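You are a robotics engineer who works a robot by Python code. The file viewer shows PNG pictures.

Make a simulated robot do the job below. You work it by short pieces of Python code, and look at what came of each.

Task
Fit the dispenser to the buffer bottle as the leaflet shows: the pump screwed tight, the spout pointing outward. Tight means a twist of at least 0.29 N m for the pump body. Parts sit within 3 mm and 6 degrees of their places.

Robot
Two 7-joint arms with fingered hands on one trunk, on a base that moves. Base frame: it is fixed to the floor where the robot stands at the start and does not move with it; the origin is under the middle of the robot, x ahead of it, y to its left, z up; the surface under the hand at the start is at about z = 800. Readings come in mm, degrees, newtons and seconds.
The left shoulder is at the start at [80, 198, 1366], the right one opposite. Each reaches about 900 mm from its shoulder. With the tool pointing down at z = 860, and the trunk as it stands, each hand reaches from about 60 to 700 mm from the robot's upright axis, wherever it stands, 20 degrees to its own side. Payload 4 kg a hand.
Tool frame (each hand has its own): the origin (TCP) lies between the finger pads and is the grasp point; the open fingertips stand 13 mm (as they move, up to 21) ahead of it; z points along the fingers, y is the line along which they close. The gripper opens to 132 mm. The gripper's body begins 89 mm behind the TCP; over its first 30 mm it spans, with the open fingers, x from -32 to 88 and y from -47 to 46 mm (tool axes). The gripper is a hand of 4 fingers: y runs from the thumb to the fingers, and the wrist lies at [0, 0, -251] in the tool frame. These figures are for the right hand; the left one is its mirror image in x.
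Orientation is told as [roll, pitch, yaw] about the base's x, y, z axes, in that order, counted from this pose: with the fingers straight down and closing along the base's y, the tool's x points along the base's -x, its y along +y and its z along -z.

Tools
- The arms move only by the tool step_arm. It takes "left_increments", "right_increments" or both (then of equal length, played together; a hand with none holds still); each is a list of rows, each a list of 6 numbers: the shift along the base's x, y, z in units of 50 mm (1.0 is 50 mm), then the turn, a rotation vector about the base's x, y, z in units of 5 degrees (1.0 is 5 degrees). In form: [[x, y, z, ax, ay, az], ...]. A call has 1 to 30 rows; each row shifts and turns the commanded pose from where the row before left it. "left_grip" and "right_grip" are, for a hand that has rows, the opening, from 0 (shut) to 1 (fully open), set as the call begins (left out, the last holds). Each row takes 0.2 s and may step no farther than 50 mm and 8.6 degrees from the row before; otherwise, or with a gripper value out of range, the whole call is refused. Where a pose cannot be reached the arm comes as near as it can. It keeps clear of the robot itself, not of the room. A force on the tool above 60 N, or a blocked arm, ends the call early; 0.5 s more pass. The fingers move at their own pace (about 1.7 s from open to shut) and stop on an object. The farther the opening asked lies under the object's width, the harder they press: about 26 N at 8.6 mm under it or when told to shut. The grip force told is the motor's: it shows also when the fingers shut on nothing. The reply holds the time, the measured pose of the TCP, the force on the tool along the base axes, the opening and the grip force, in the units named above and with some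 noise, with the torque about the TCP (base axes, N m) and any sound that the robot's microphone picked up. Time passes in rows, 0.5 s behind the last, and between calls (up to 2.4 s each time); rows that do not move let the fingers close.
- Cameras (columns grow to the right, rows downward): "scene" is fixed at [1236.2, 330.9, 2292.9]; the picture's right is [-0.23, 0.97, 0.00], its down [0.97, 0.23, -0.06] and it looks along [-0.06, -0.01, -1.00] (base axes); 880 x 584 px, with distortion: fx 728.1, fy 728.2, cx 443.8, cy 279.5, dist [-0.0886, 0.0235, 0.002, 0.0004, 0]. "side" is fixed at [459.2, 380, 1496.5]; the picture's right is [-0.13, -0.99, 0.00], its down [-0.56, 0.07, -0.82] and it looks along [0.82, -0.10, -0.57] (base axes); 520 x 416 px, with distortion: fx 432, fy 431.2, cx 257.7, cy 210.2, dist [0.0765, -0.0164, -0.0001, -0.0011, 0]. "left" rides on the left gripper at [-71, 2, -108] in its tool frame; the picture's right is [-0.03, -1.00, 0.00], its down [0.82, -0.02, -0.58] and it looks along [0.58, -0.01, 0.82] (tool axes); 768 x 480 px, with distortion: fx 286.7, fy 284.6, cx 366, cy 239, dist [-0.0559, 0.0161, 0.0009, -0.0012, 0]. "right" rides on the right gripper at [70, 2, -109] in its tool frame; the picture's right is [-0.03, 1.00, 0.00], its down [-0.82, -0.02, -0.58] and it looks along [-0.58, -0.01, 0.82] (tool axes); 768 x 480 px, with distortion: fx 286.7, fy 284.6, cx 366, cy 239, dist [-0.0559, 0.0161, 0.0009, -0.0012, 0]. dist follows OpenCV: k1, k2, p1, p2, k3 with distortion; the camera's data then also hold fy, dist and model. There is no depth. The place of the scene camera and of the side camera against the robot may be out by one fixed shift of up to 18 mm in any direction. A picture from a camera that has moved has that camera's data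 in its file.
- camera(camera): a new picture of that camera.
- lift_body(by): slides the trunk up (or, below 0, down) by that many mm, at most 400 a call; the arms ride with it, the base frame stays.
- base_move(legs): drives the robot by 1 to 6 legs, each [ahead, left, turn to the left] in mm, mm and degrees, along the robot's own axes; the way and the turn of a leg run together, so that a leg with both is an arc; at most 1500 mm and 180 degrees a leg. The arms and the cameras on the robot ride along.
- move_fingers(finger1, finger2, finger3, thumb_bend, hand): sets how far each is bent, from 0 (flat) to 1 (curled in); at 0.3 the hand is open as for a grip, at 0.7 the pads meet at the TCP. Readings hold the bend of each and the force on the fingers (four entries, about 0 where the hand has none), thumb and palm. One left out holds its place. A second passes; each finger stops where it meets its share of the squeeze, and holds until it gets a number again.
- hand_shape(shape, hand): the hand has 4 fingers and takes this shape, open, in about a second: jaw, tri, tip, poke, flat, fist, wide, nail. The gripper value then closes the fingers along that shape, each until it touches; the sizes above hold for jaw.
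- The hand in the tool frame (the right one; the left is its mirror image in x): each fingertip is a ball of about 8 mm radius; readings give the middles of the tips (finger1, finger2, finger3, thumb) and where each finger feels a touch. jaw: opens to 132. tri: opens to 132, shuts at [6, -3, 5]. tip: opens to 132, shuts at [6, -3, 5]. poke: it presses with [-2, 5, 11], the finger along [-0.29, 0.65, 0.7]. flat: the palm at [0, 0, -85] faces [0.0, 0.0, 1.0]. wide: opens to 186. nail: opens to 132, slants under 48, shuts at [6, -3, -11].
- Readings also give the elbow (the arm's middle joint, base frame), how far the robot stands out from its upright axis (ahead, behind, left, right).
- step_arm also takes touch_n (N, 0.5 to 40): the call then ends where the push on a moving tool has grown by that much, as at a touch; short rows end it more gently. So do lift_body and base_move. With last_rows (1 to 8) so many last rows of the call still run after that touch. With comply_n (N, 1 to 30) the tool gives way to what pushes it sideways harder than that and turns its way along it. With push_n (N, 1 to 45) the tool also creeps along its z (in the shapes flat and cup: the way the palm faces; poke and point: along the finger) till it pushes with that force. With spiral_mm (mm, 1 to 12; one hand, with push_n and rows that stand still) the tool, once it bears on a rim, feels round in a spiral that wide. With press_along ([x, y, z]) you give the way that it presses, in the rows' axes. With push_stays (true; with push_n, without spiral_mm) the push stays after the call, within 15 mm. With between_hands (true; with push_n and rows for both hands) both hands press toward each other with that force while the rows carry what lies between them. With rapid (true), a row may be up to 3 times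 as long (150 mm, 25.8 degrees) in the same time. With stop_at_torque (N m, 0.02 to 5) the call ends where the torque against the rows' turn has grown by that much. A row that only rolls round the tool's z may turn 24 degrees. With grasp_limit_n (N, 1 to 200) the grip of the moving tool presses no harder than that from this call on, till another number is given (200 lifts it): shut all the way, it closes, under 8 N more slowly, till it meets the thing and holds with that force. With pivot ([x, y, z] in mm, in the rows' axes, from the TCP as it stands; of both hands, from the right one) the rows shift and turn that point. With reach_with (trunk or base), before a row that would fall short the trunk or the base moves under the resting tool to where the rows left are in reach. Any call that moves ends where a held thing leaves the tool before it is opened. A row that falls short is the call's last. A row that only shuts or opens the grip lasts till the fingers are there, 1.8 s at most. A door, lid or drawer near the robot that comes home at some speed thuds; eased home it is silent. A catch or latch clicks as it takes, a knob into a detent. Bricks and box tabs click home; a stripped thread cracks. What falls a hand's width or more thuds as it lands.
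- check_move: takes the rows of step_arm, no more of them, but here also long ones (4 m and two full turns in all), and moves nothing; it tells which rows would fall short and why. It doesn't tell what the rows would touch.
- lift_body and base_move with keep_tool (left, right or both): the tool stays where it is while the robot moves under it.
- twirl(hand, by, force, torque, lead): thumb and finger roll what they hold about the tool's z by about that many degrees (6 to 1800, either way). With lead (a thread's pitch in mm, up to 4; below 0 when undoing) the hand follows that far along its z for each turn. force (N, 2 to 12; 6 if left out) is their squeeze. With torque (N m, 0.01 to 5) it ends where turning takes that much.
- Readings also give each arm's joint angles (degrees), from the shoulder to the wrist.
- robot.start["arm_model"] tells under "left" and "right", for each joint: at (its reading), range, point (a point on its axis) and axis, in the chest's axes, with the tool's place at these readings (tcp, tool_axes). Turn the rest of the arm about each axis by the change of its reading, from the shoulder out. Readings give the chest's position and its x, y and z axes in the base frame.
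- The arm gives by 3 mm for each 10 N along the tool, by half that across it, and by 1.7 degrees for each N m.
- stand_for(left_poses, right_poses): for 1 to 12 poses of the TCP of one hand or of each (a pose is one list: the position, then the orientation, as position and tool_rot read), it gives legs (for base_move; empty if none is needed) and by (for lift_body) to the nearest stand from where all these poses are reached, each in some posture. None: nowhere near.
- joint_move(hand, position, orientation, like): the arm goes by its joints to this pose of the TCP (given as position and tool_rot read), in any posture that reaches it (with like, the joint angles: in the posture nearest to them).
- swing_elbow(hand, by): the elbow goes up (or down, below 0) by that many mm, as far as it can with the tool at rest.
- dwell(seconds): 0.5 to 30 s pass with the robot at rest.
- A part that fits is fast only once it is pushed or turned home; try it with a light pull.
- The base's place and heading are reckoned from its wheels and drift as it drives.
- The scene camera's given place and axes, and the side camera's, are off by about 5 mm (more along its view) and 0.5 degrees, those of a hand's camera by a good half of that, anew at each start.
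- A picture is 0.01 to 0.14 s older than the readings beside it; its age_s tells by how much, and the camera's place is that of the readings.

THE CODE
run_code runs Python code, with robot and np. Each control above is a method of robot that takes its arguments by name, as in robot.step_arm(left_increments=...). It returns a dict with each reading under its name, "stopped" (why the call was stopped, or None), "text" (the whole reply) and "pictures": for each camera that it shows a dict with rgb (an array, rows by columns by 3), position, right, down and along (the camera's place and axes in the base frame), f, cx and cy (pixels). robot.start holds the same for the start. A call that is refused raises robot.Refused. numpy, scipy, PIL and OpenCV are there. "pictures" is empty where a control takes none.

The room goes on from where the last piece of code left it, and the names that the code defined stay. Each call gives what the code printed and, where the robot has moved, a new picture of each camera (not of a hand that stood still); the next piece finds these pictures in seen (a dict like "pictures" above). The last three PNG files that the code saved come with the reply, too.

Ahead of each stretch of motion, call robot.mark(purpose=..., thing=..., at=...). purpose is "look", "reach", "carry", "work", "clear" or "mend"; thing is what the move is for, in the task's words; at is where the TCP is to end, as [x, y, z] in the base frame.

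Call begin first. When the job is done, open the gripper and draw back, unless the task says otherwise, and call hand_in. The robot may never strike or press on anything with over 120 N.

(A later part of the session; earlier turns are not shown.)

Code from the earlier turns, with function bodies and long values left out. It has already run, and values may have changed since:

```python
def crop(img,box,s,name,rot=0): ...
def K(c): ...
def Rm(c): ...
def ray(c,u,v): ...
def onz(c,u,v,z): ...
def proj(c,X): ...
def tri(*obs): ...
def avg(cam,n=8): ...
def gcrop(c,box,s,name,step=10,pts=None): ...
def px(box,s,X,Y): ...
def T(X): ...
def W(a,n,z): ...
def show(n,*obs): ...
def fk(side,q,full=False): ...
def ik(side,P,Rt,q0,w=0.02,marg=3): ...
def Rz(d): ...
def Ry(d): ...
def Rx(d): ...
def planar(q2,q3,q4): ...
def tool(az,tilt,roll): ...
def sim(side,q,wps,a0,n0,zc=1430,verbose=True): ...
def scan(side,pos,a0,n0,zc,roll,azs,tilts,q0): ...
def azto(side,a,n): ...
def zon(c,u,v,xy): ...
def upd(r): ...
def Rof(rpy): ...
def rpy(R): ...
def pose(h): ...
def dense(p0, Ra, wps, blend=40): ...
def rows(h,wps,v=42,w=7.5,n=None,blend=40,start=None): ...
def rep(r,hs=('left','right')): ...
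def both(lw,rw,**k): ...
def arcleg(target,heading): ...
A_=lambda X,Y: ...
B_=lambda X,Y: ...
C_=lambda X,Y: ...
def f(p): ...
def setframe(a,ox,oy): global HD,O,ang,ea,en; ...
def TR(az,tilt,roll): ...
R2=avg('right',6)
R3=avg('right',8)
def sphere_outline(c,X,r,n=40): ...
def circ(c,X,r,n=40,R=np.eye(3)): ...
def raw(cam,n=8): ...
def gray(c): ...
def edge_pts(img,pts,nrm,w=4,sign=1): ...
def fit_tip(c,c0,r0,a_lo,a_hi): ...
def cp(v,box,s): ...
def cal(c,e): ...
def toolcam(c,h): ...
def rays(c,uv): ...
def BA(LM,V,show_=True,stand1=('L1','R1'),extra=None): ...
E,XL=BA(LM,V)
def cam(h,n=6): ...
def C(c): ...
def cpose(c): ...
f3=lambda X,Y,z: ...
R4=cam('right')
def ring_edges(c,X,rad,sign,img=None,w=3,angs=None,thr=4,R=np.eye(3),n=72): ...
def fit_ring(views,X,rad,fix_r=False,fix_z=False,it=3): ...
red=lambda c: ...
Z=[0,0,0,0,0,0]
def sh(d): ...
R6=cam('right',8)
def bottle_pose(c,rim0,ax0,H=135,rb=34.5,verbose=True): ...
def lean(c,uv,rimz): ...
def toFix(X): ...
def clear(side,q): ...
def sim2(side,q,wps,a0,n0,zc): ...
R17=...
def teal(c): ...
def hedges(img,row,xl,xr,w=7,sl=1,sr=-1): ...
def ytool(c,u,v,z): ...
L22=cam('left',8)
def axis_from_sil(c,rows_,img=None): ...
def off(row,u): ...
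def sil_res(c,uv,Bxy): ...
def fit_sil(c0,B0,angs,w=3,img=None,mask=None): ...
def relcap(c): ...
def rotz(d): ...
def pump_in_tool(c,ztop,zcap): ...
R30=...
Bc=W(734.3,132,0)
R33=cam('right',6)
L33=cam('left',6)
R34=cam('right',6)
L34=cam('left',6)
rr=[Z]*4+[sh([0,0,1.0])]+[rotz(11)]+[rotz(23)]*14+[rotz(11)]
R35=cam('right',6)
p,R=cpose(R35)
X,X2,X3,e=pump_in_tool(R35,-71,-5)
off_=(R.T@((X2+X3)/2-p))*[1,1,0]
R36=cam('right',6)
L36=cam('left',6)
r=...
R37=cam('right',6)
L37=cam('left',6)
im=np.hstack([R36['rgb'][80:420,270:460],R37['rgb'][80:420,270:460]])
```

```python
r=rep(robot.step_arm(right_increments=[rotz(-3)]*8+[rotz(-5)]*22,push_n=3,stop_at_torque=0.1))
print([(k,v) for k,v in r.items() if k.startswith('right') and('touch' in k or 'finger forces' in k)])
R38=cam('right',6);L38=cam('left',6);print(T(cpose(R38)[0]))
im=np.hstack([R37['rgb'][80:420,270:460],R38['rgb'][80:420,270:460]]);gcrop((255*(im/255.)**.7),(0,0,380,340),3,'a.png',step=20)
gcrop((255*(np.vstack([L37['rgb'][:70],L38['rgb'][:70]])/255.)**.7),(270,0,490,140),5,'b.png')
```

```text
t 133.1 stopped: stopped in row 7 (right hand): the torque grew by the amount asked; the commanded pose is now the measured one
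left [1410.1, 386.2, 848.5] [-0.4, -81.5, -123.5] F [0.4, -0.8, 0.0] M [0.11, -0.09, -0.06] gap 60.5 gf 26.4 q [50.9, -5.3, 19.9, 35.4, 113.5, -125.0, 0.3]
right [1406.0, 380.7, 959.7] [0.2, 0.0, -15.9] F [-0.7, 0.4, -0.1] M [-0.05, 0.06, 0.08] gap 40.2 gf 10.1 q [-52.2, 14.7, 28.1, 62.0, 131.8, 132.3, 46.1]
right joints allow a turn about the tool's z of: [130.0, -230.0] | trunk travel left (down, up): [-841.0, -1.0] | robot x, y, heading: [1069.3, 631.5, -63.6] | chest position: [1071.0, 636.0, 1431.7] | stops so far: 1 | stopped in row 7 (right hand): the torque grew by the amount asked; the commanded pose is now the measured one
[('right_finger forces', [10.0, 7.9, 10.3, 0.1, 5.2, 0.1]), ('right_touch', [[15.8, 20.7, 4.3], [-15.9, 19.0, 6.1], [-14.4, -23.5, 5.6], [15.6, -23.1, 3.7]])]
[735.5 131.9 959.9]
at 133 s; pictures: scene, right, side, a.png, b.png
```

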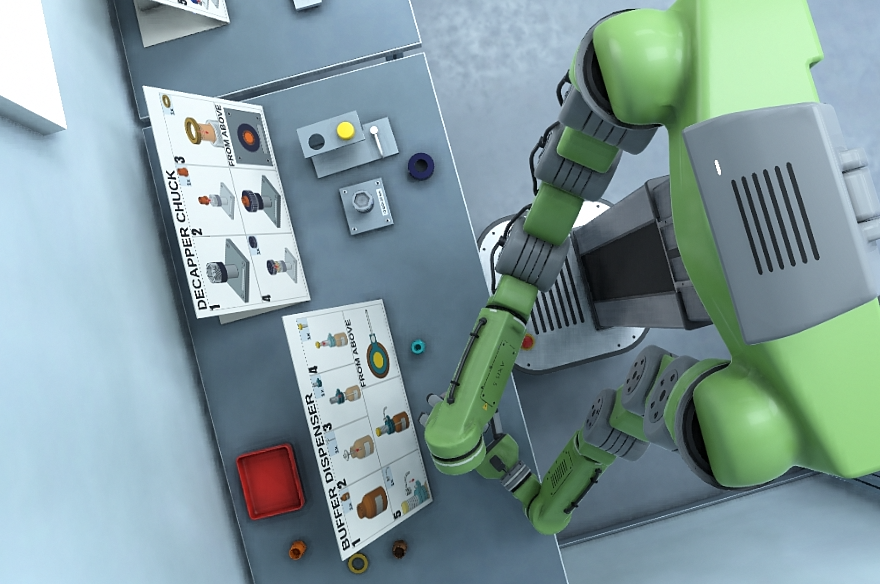

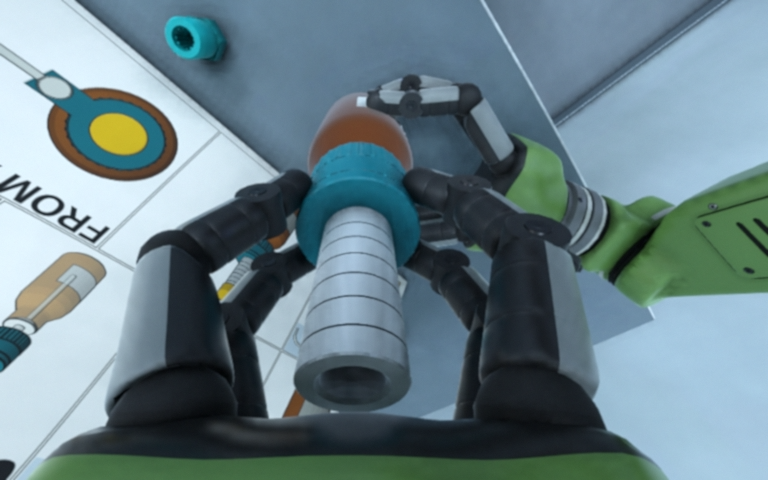

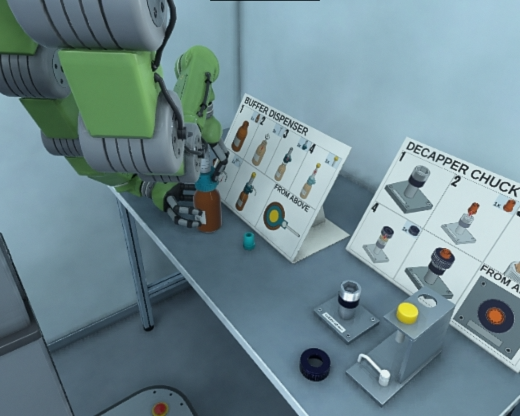

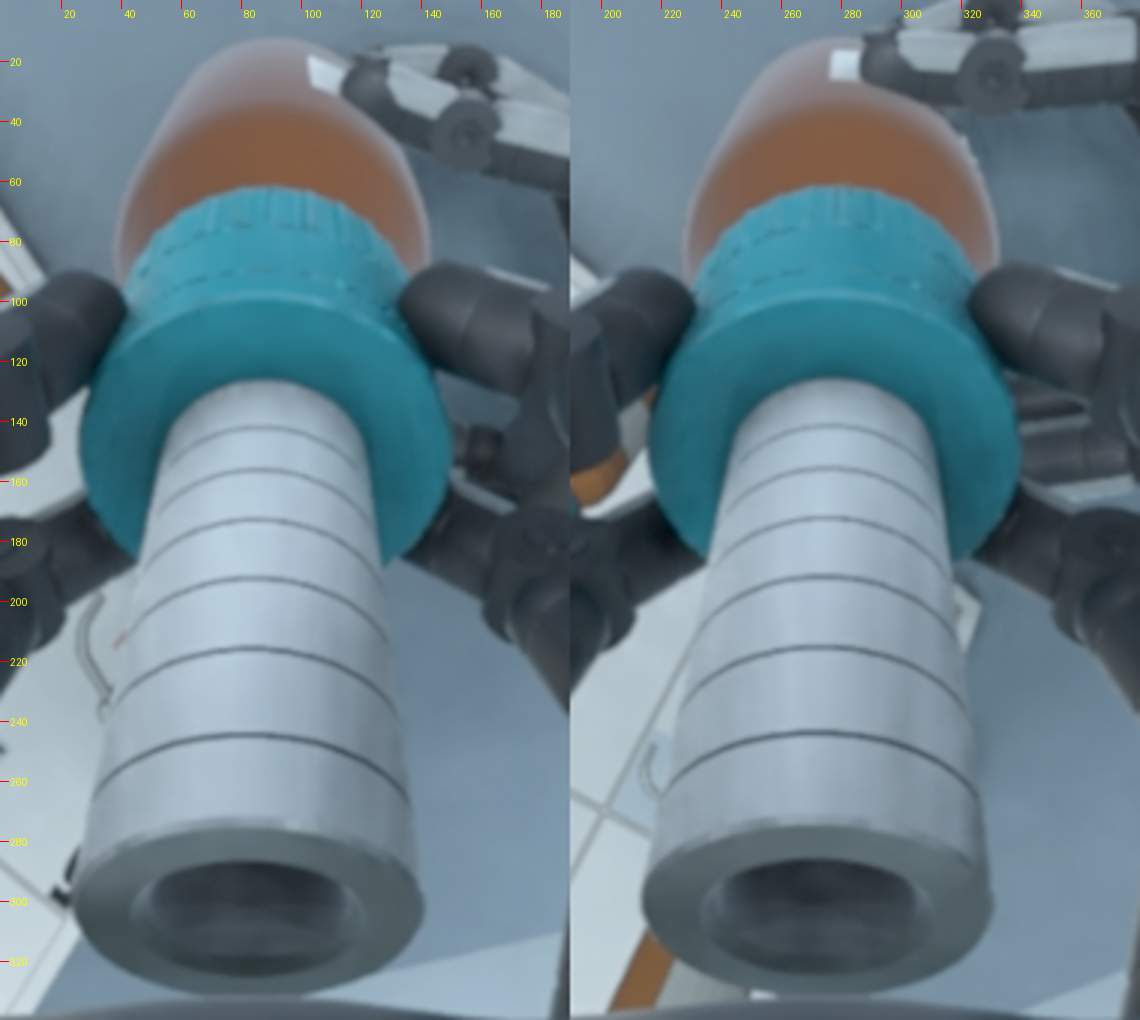

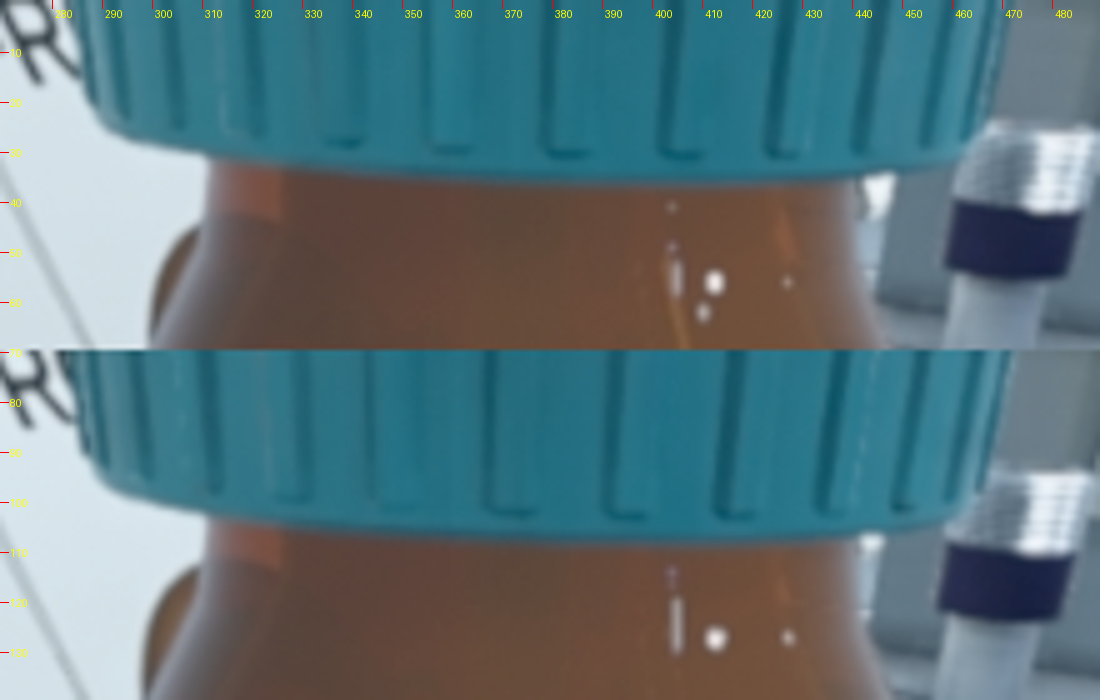

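```python
robot.mark(purpose='work',thing='pump body (tighten)',at=pose('right')[0].round().tolist())
r=rep(robot.step_arm(right_increments=[Z]*4+[rotz(-1)]*8+[Z]*3,right_grip=0,grasp_limit_n=200,stop_at_torque=0.33))
print([(k,v) for k,v in r.items() if 'finger forces' in k])
R39=cam('right',6);L39=cam('left',6);print(rpy(cpose(R39)[1]),rpy(cpose(R38)[1]))
gcrop((255*(np.vstack([L38['rgb'][:70],L39['rgb'][:70],L38['rgb'][210:300],L39['rgb'][210:300]])/255.)**.7),(270,0,490,320),4,'b.png')
```

```text
t 139.4 stopped: None
left [1410.1, 386.0, 848.6] [-1.5, -81.6, -122.9] F [0.5, -1.6, 1.8] M [0.18, -0.03, -0.37] gap 60.7 gf 26.5 q [50.8, -4.9, 19.8, 35.0, 113.5, -125.4, 0.5]
right [1408.5, 380.9, 960.9] [0.4, 0.3, -23.0] F [-1.0, 1.5, -0.2] M [-0.03, 0.08, 0.33] gap 39.6 gf 25.8 q [-52.0, 15.3, 27.0, 62.5, 131.8, 132.6, 52.9]
right joints allow a turn about the tool's z of: [120.0, -240.0] | trunk travel left (down, up): [-841.0, -1.0] | robot x, y, heading: [1069.3, 631.5, -63.5] | chest position: [1071.2, 635.9, 1431.7] | stops so far: 1
[('left_finger forces', [22.8, 23.0, 24.1, 0.0, 22.7, 0.1]), ('right_finger forces', [26.9, 23.4, 25.8, 0.1, 20.6, 0.0])]
[  0.5   0.3 -23.1] [  0.4   0.1 -15.9]
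at 139 s; pictures: scene, right, side, b.png
```

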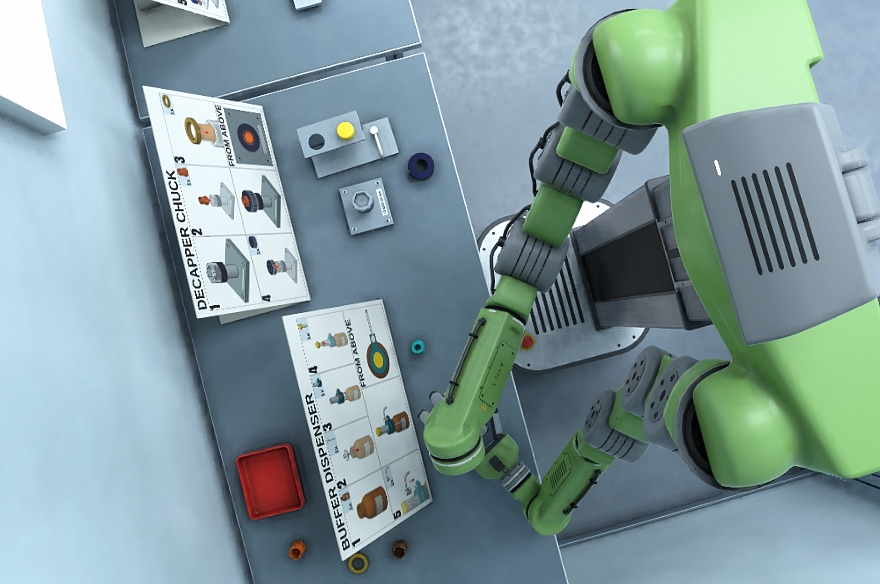

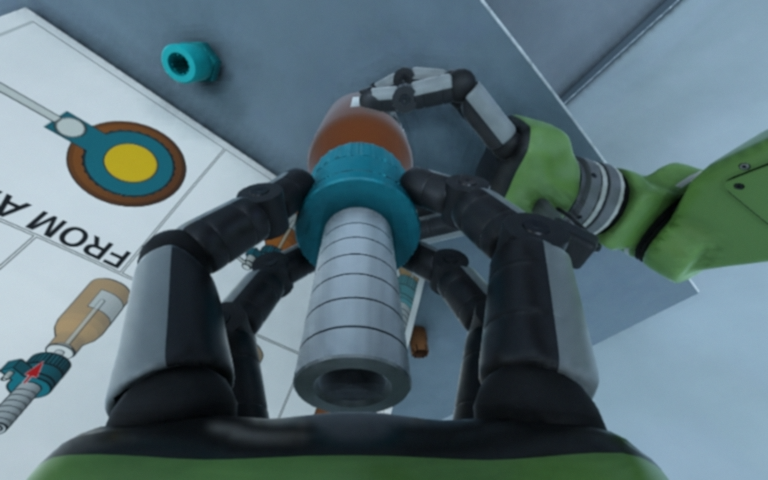

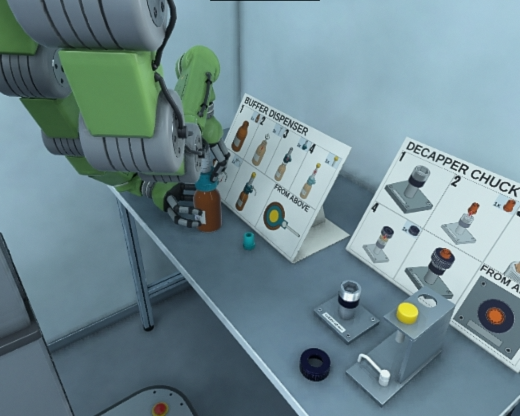

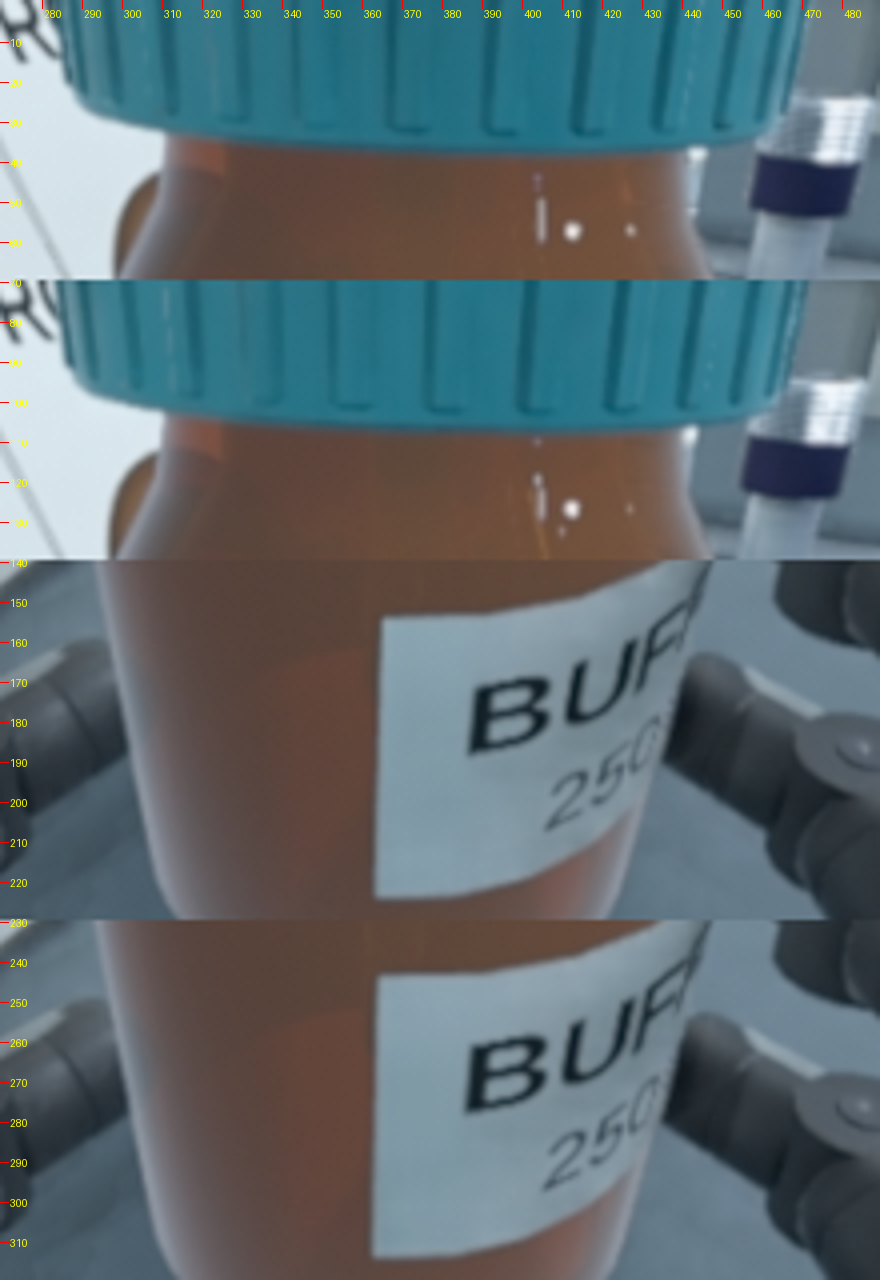

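```python
r=rep(robot.step_arm(right_increments=[rotz(-.85)]*3+[Z]*4,stop_at_torque=0.16))
R40=cam('right',4);L40=cam('left',6);print(rpy(cpose(R40)[1]))
gcrop((255*(np.vstack([L39['rgb'][:70],L40['rgb'][:70],L39['rgb'][210:300],L40['rgb'][210:300]])/255.)**.7),(270,0,490,320),3,'b.png')
```

```text
t 141.7 stopped: None
left [1409.9, 386.4, 848.6] [-0.7, -81.6, -123.7] F [-0.7, -1.0, 1.0] M [0.1, -0.1, -0.43] gap 60.5 gf 26.2 q [50.8, -4.8, 19.7, 34.9, 113.4, -125.5, 0.4]
right [1408.1, 381.3, 960.3] [0.3, 0.4, -25.4] F [-0.2, 0.5, 0.4] M [-0.05, 0.08, 0.43] gap 39.6 gf 25.9 q [-52.1, 15.3, 26.8, 62.8, 131.6, 132.6, 55.3]
right joints allow a turn about the tool's z of: [120.0, -240.0] | trunk travel left (down, up): [-841.0, -1.0] | robot x, y, heading: [1069.3, 631.5, -63.5] | chest position: [1071.0, 636.1, 1431.7] | stops so far: 1
[  0.3   0.3 -25.4]
at 142 s; pictures: scene, side, b.png
```

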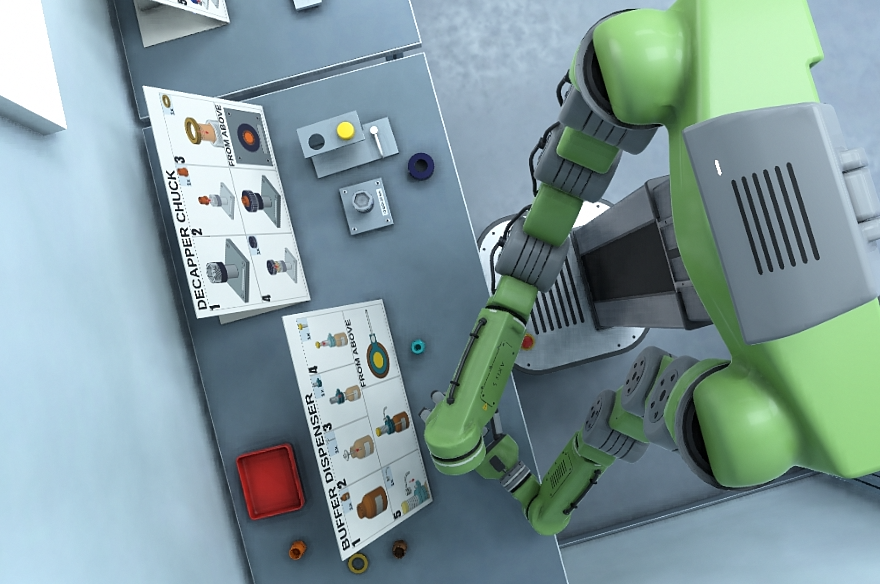

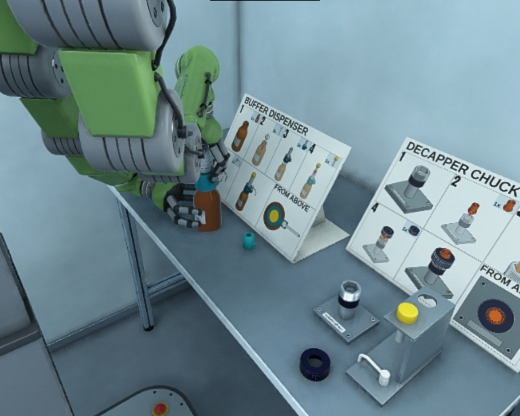

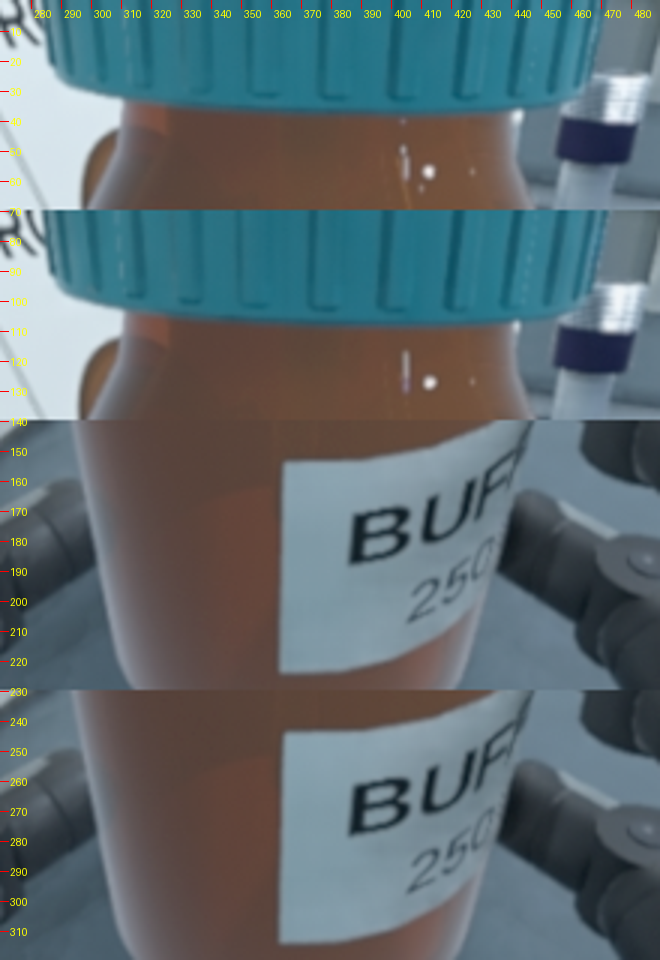

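```python
def onx(c,u,v,x,pc=None):
    p,R=cpose(c if pc is None else pc);o,d=ray(C(c),u,v);o=R.T@(o-p);d=R.T@d;return o+d*(x-o[0])/d[0]
for nm,c,ps in (('gap132',R2,((556,187),(581,242),(545,400))),('gap38',R3,((474,181),(545,228),(545,400))),('gap25',R4,((457,180),(532,226))),('gap6',R6,((432,179),(511,222))),('gap55',R17,((494,183),(559,232)))):
    print(nm,[onx(c,*ps[0],27.5)[1:],onx(c,*ps[1],29)[1:]])
gcrop((255*(R38['rgb']/255.)**.7),(350,50,700,320),4,'a.png',step=20)
gcrop((255*(R30['rgb']/255.)**.7),(320,0,768,200),3.2,'b.png',step=20)
gcrop((255*(L22['rgb']/255.)**.8),(440,0,580,120),8,'c.png')
```

```text
gap132 [array([ 68.2, -18.7]), array([ 54.8, -53.3])]
gap38 [array([ 41. , -13.1]), array([ 49.1, -46.9])]
gap25 [array([ 35.1, -12.1]), array([ 46.1, -45.9])]
gap6 [array([ 26.3, -11. ]), array([ 41.3, -43.7])]
gap55 [array([ 47.6, -15. ]), array([ 51.7, -48.8])]
at 142 s; pictures: a.png, b.png, c.png
```

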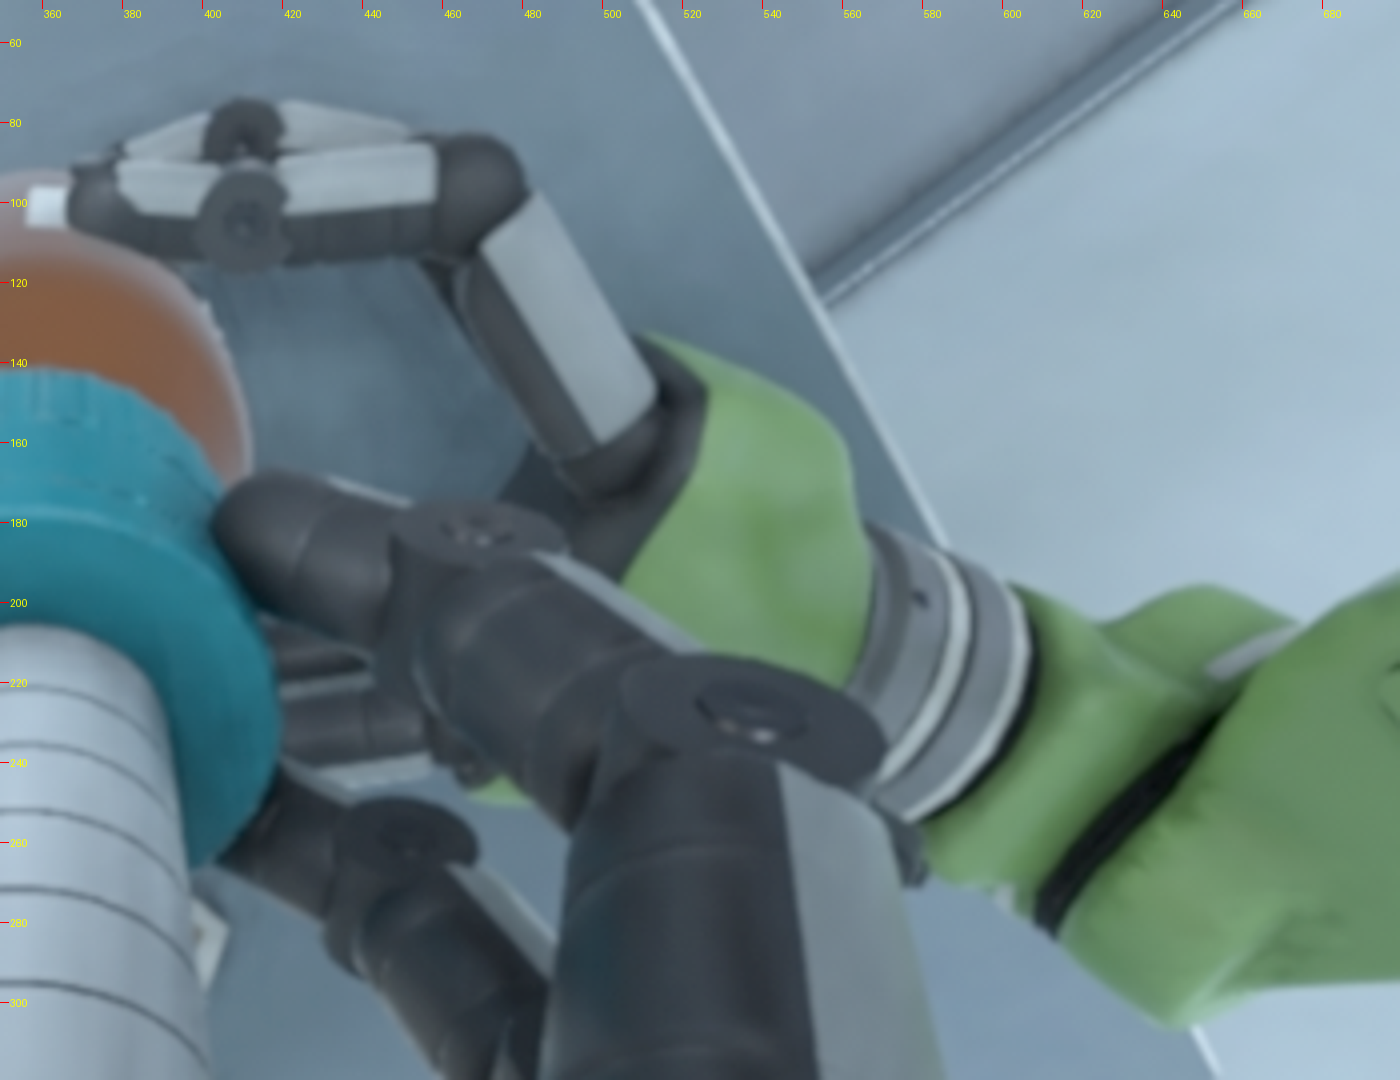

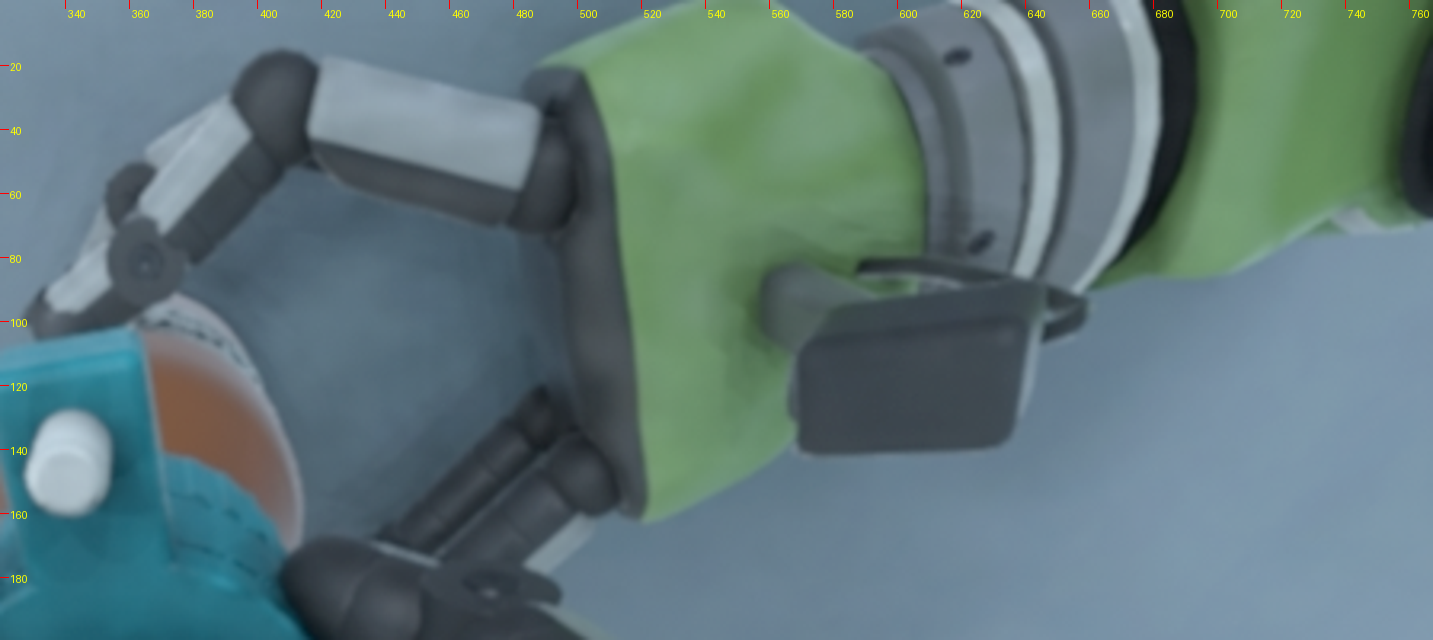

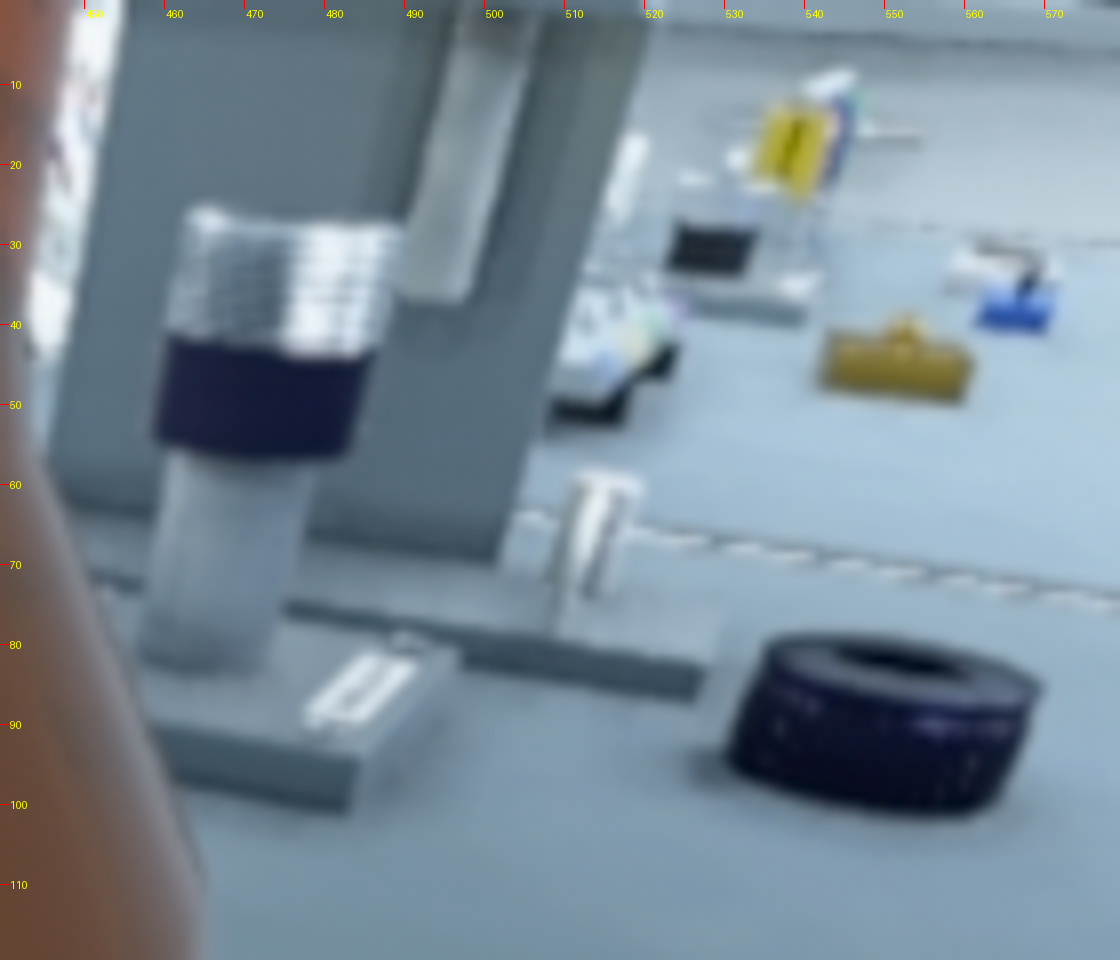

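```python
FY=np.array([8,11,20,27.4,35.8,74,100]);FZ=np.array([5,5,5,5,5,5,-12]);DJ=np.array([[23.5,-10.5],[26,-11],[35,-12],[41,-13],[47.6,-15],[68,-19],[85,-31]]);KK=np.array([[39.5,-43],[41.3,-43.7],[46,-46],[49,-47],[51.7,-49],[55,-53],[60,-56]])
def finger(x,sg,y):
    tip=np.array([y,np.interp(y,FY,FZ)]);dj=np.array([np.interp(y,FY,DJ[:,k]) for k in(0,1)]);kk=np.array([np.interp(y,FY,KK[:,k]) for k in(0,1)]);b=np.array([29,-90.])
    out=[]
    for A,Bb,r0,r1,n in((tip,dj,8.7,10,4),(dj,kk,10,12,5),(kk,b,12,13,6)):
        for s in np.linspace(0,1,n): q=A+(Bb-A)*s;out.append([x,sg*q[0],q[1],r0+(r1-r0)*s])
    return out
def body():
    out=[]
    for z in (-93,-103,-115,-130):
        for x in np.linspace(-26,26,5):
            for y in np.linspace(-41,41,7): out.append([x,y,z,6.5])
    for z in (-150,-180,-210): out.append([0,0,z,38])
    out.append([0,0,-251,60])
    for x in (50,62,78):
        for z in (-99,-125): out.append([x,0,z,12])
    return np.array(out,float)
BODY=body()
def dbox(Pn,lo,hi):
    d=np.maximum(np.maximum(lo-Pn,Pn-hi),0);ins=np.minimum(np.max(np.maximum(lo-Pn,Pn-hi),1),0);return np.linalg.norm(d,axis=1)+ins
TUBE=np.array([[u,0,826.5] for u in np.arange(9,37,3)]+[[40,0,825],[44,0,822],[47,0,818],[50,0,814],[53,0,809]],float)
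RACK=dict(base=([-26,-35,790],[55,145,807]),wall=([-21.5,21,800],[-13.5,141,925]),shelf=([-21.5,21,915],[39,141,925.5]),table=([-500,-500,700],[500,500,801]),chuck=([95,18,800],[195,110,811]),chuck2=([124,42,800],[164,82,889]),ring=([72,-96,800],[124,-44,823]))
def clearance(Rm_,pinch_x,ypinch,yother,zc,lift=0,tube=True):
    S=np.array(finger(pinch_x,1,ypinch)+finger(pinch_x,-1,ypinch)+finger(-pinch_x,1,yother)+finger(-pinch_x,-1,yother));nf=len(S);S=np.vstack([S,BODY])
    Pn=(S[:,:3]-[pinch_x,0,5])@Rm_.T+[0,0,zc+lift];res={k:(dbox(Pn,np.array(lo),np.array(hi))-S[:,3]).min() for k,(lo,hi) in RACK.items()}
    if tube: res['tube']=(np.linalg.norm(Pn[:nf,None]-TUBE[None]-[0,0,lift],axis=2)-S[:nf,3:4]-3).min()
    return res
def Ruv(phi,tau,cam_side):
    # rack frame u,v,z (right-handed copy: v = into the bench). lean toward t=(cos phi,-sin phi)
    t=np.array([np.cos(np.radians(phi)),-np.sin(np.radians(phi)),0]);z=-(np.sin(np.radians(tau))*t+np.cos(np.radians(tau))*np.array([0,0,1.]))
    x=cam_side*(np.cos(np.radians(tau))*t-np.sin(np.radians(tau))*np.array([0,0,1.]));return np.c_[x,np.cross(z,x),z]
out=[]
for phi in range(0,56,5):
  for tau in range(0,61,5):
    for cs in (1,-1):
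      Rm_=Ruv(phi,tau,cs)
      for side_ in (1,-1):   # +1: pinch pair on the lean side (lower pair)
        for yo in (None,74,95):
          for zc in (821,824):
            rs=[clearance(Rm_,18*cs*side_,22,yo or 22,zc),clearance(Rm_,18*cs*side_,14,yo or 8,zc),clearance(Rm_,18*cs*side_,14,yo or 8,zc,15)]
            mm={k:min(r_[k] for r_ in rs) for k in rs[0]};k=min(mm,key=mm.get)
            hard=min(mm[k_] for k_ in('wall','shelf','chuck','chuck2','ring'));soft=min(mm['base'],mm['table'],mm['tube'])
            out.append((min(hard,soft*2.5),phi,tau,cs,side_,yo,zc,{k:round(v) for k,v in mm.items() if v<25}))
out.sort(key=lambda o:-o[0])
for yo in (None,74,95):
    print('other pair',yo)
    for o in [o for o in out if o[5]==yo][:7]: print(round(o[0],1),*o[1:])
```

```text
other pair None
-2.5 25 60 -1 1 None 821 {'base': 5, 'wall': -3, 'shelf': 7, 'table': 11, 'tube': 2}
-2.5 25 60 -1 1 None 824 {'base': 8, 'wall': -3, 'shelf': 5, 'table': 14, 'tube': 2}
-2.8 40 60 -1 1 None 821 {'base': 5, 'wall': -3, 'shelf': 13, 'table': 11, 'tube': 0}
-2.8 40 60 -1 1 None 824 {'base': 8, 'wall': -3, 'shelf': 10, 'table': 14, 'tube': -1}
-3.3 30 60 -1 1 None 821 {'base': 5, 'wall': -3, 'shelf': 9, 'table': 11, 'tube': 2}
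-3.3 30 60 -1 1 None 824 {'base': 8, 'wall': -3, 'shelf': 6, 'table': 14, 'tube': 1}
-3.4 35 60 -1 1 None 821 {'base': 5, 'wall': -3, 'shelf': 10, 'table': 11, 'tube': 1}
other pair 74
7.9 20 60 -1 1 74 821 {'base': 5, 'wall': 11, 'shelf': 9, 'table': 11, 'tube': 3}
6.6 15 60 -1 1 74 821 {'base': 5, 'wall': 7, 'shelf': 7, 'table': 11, 'tube': 4}
6.2 25 60 -1 1 74 821 {'base': 5, 'wall': 12, 'shelf': 11, 'table': 11, 'tube': 2}
5.8 20 60 -1 1 74 824 {'base': 8, 'wall': 11, 'shelf': 7, 'table': 14, 'tube': 2}
4.6 25 55 -1 1 74 821 {'base': 5, 'wall': 12, 'shelf': 5, 'table': 11, 'tube': 2}
4.4 30 55 -1 1 74 821 {'base': 5, 'wall': 14, 'shelf': 6, 'table': 11, 'tube': 2}
4.4 30 60 -1 1 74 821 {'base': 5, 'wall': 14, 'shelf': 12, 'table': 11, 'tube': 2}
other pair 95
7.9 20 60 -1 1 95 821 {'base': 5, 'wall': 11, 'shelf': 10, 'table': 11, 'tube': 3}
7.5 15 60 -1 1 95 821 {'base': 5, 'wall': 10, 'shelf': 7, 'table': 11, 'tube': 4}
6.2 25 60 -1 1 95 821 {'base': 5, 'wall': 12, 'shelf': 12, 'table': 11, 'tube': 2}
6.1 25 55 -1 1 95 821 {'base': 5, 'wall': 12, 'shelf': 6, 'table': 11, 'tube': 2}
5.8 20 35 1 -1 95 824 {'base': 6, 'wall': 11, 'shelf': 7, 'table': 5, 'chuck': 18, 'ring': 20, 'tube': 2}
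5.8 20 35 -1 -1 95 824 {'base': 6, 'wall': 11, 'shelf': 7, 'table': 5, 'chuck': 18, 'tube': 2}
5.8 20 60 -1 1 95 824 {'base': 8, 'wall': 11, 'shelf': 8, 'table': 14, 'tube': 2}
at 142 s; pictures: none, as the robot has not moved
```

```python
p,R=cpose(R40)
robot.mark(purpose='clear',thing='pump body',at=(p+[0,0,95]).round().tolist())
r=rep(robot.step_arm(right_increments=[Z]*4+rows('right',[(p+[0,0,100],R)],v=35,start=(p,R)),right_grip=0.55))
R41=cam('right',8);L41=cam('left',6);p,R=cpose(R41);print(T(p))
Xtop,rad,e=fit_ring([(C(R41),dict(sign=1,w=5))],W(735.5,132,1031),8.6,fix_z=True)
Xtop2,rad,e2=fit_ring([(C(R41),dict(sign=0,w=3,angs=[(170,370)]))],Xtop,14.5,fix_r=True)
gcrop((255*(R41['rgb']/255.)**.7),(280,70,450,260),5,'a.png',pts=np.vstack(e+e2),step=20)
gcrop((255*(np.vstack([L40['rgb'][:70],L41['rgb'][:70],L40['rgb'][210:300],L41['rgb'][210:300]])/255.)**.7),(270,0,490,320),3,'b.png')
Xk=XL['knob'].copy();g=Xk*[1,1,0]+[0,0,985]
rr=rows('right',[(W(470,225,1058),TR(0,0,20)),(W(260,205,1030),TR(0,0,5)),(g,TR(0,0,0))],v=40,start=(p,R))
ck=robot.check_move(right_increments=rr)['text'];print(len(rr),ck[:200])
if ck.startswith('every row'):
    robot.mark(purpose='reach',thing='plunger',at=g.round().tolist())
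    r=rep(robot.step_arm(right_increments=rr,right_grip=0.36),('right',))
    R42=cam('right',8);print(T(cpose(R42)[0]))
    gcrop(R42,(280,20,470,240),5,'c.png')
```

```text
t 145.4 stopped: None
left [1409.4, 386.1, 848.9] [-0.3, -81.7, -123.4] F [-0.3, -0.4, 1.2] M [0.09, -0.11, 0.0] gap 60.5 gf 26.4 q [51.1, -4.8, 19.3, 35.0, 113.3, -124.8, -0.3]
right [1408.5, 380.9, 1060.6] [0.4, 0.3, -26.2] F [0.8, -0.1, 1.0] M [-0.01, 0.0, -0.01] gap 72.0 gf 0.1 q [-52.1, 11.3, 48.7, 55.0, 115.5, 153.9, 39.7]
right joints allow a turn about the tool's z of: [140.0, -230.0] | trunk travel left (down, up): [-841.0, -1.0] | robot x, y, heading: [1069.3, 631.5, -63.6] | chest position: [1071.4, 636.2, 1433.9] | stops so far: 1
[ 738.2  131.7 1059.7]
ring [ 736.7  132.9 1031. ] r 8.39 rms 0.30 [72]
ring [ 735.7  131.5 1034.8] r 14.50 rms 0.56 [32]
17 every row is in reach
right fingertips at the last pose, as now bent (base frame): [[954.0, 106.0, 981.0], [970.0, 74.0, 981.0], [891.0, 35.0, 981.0], [875.0, 67.0, 981.0]]
t 149.9 stopped: None
right [922.4, 70.8, 987.4] [-0.2, 0.1, -63.4] F [0.5, 0.1, 0.0] M [0.01, 0.01, 0.01] gap 47.9 gf 0.1 q [27.2, -17.1, 66.1, 57.1, 130.0, 134.3, 12.8]
right joints allow a turn about the tool's z of: [180.0, -190.0] | trunk travel left (down, up): [-841.0, -1.0] | robot x, y, heading: [1069.3, 631.5, -63.6] | chest position: [1069.4, 634.5, 1433.8] | stops so far: 1
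[162.8 192.2 987. ]
at 150 s; pictures: scene, right, side, a.png, b.png, c.png
```

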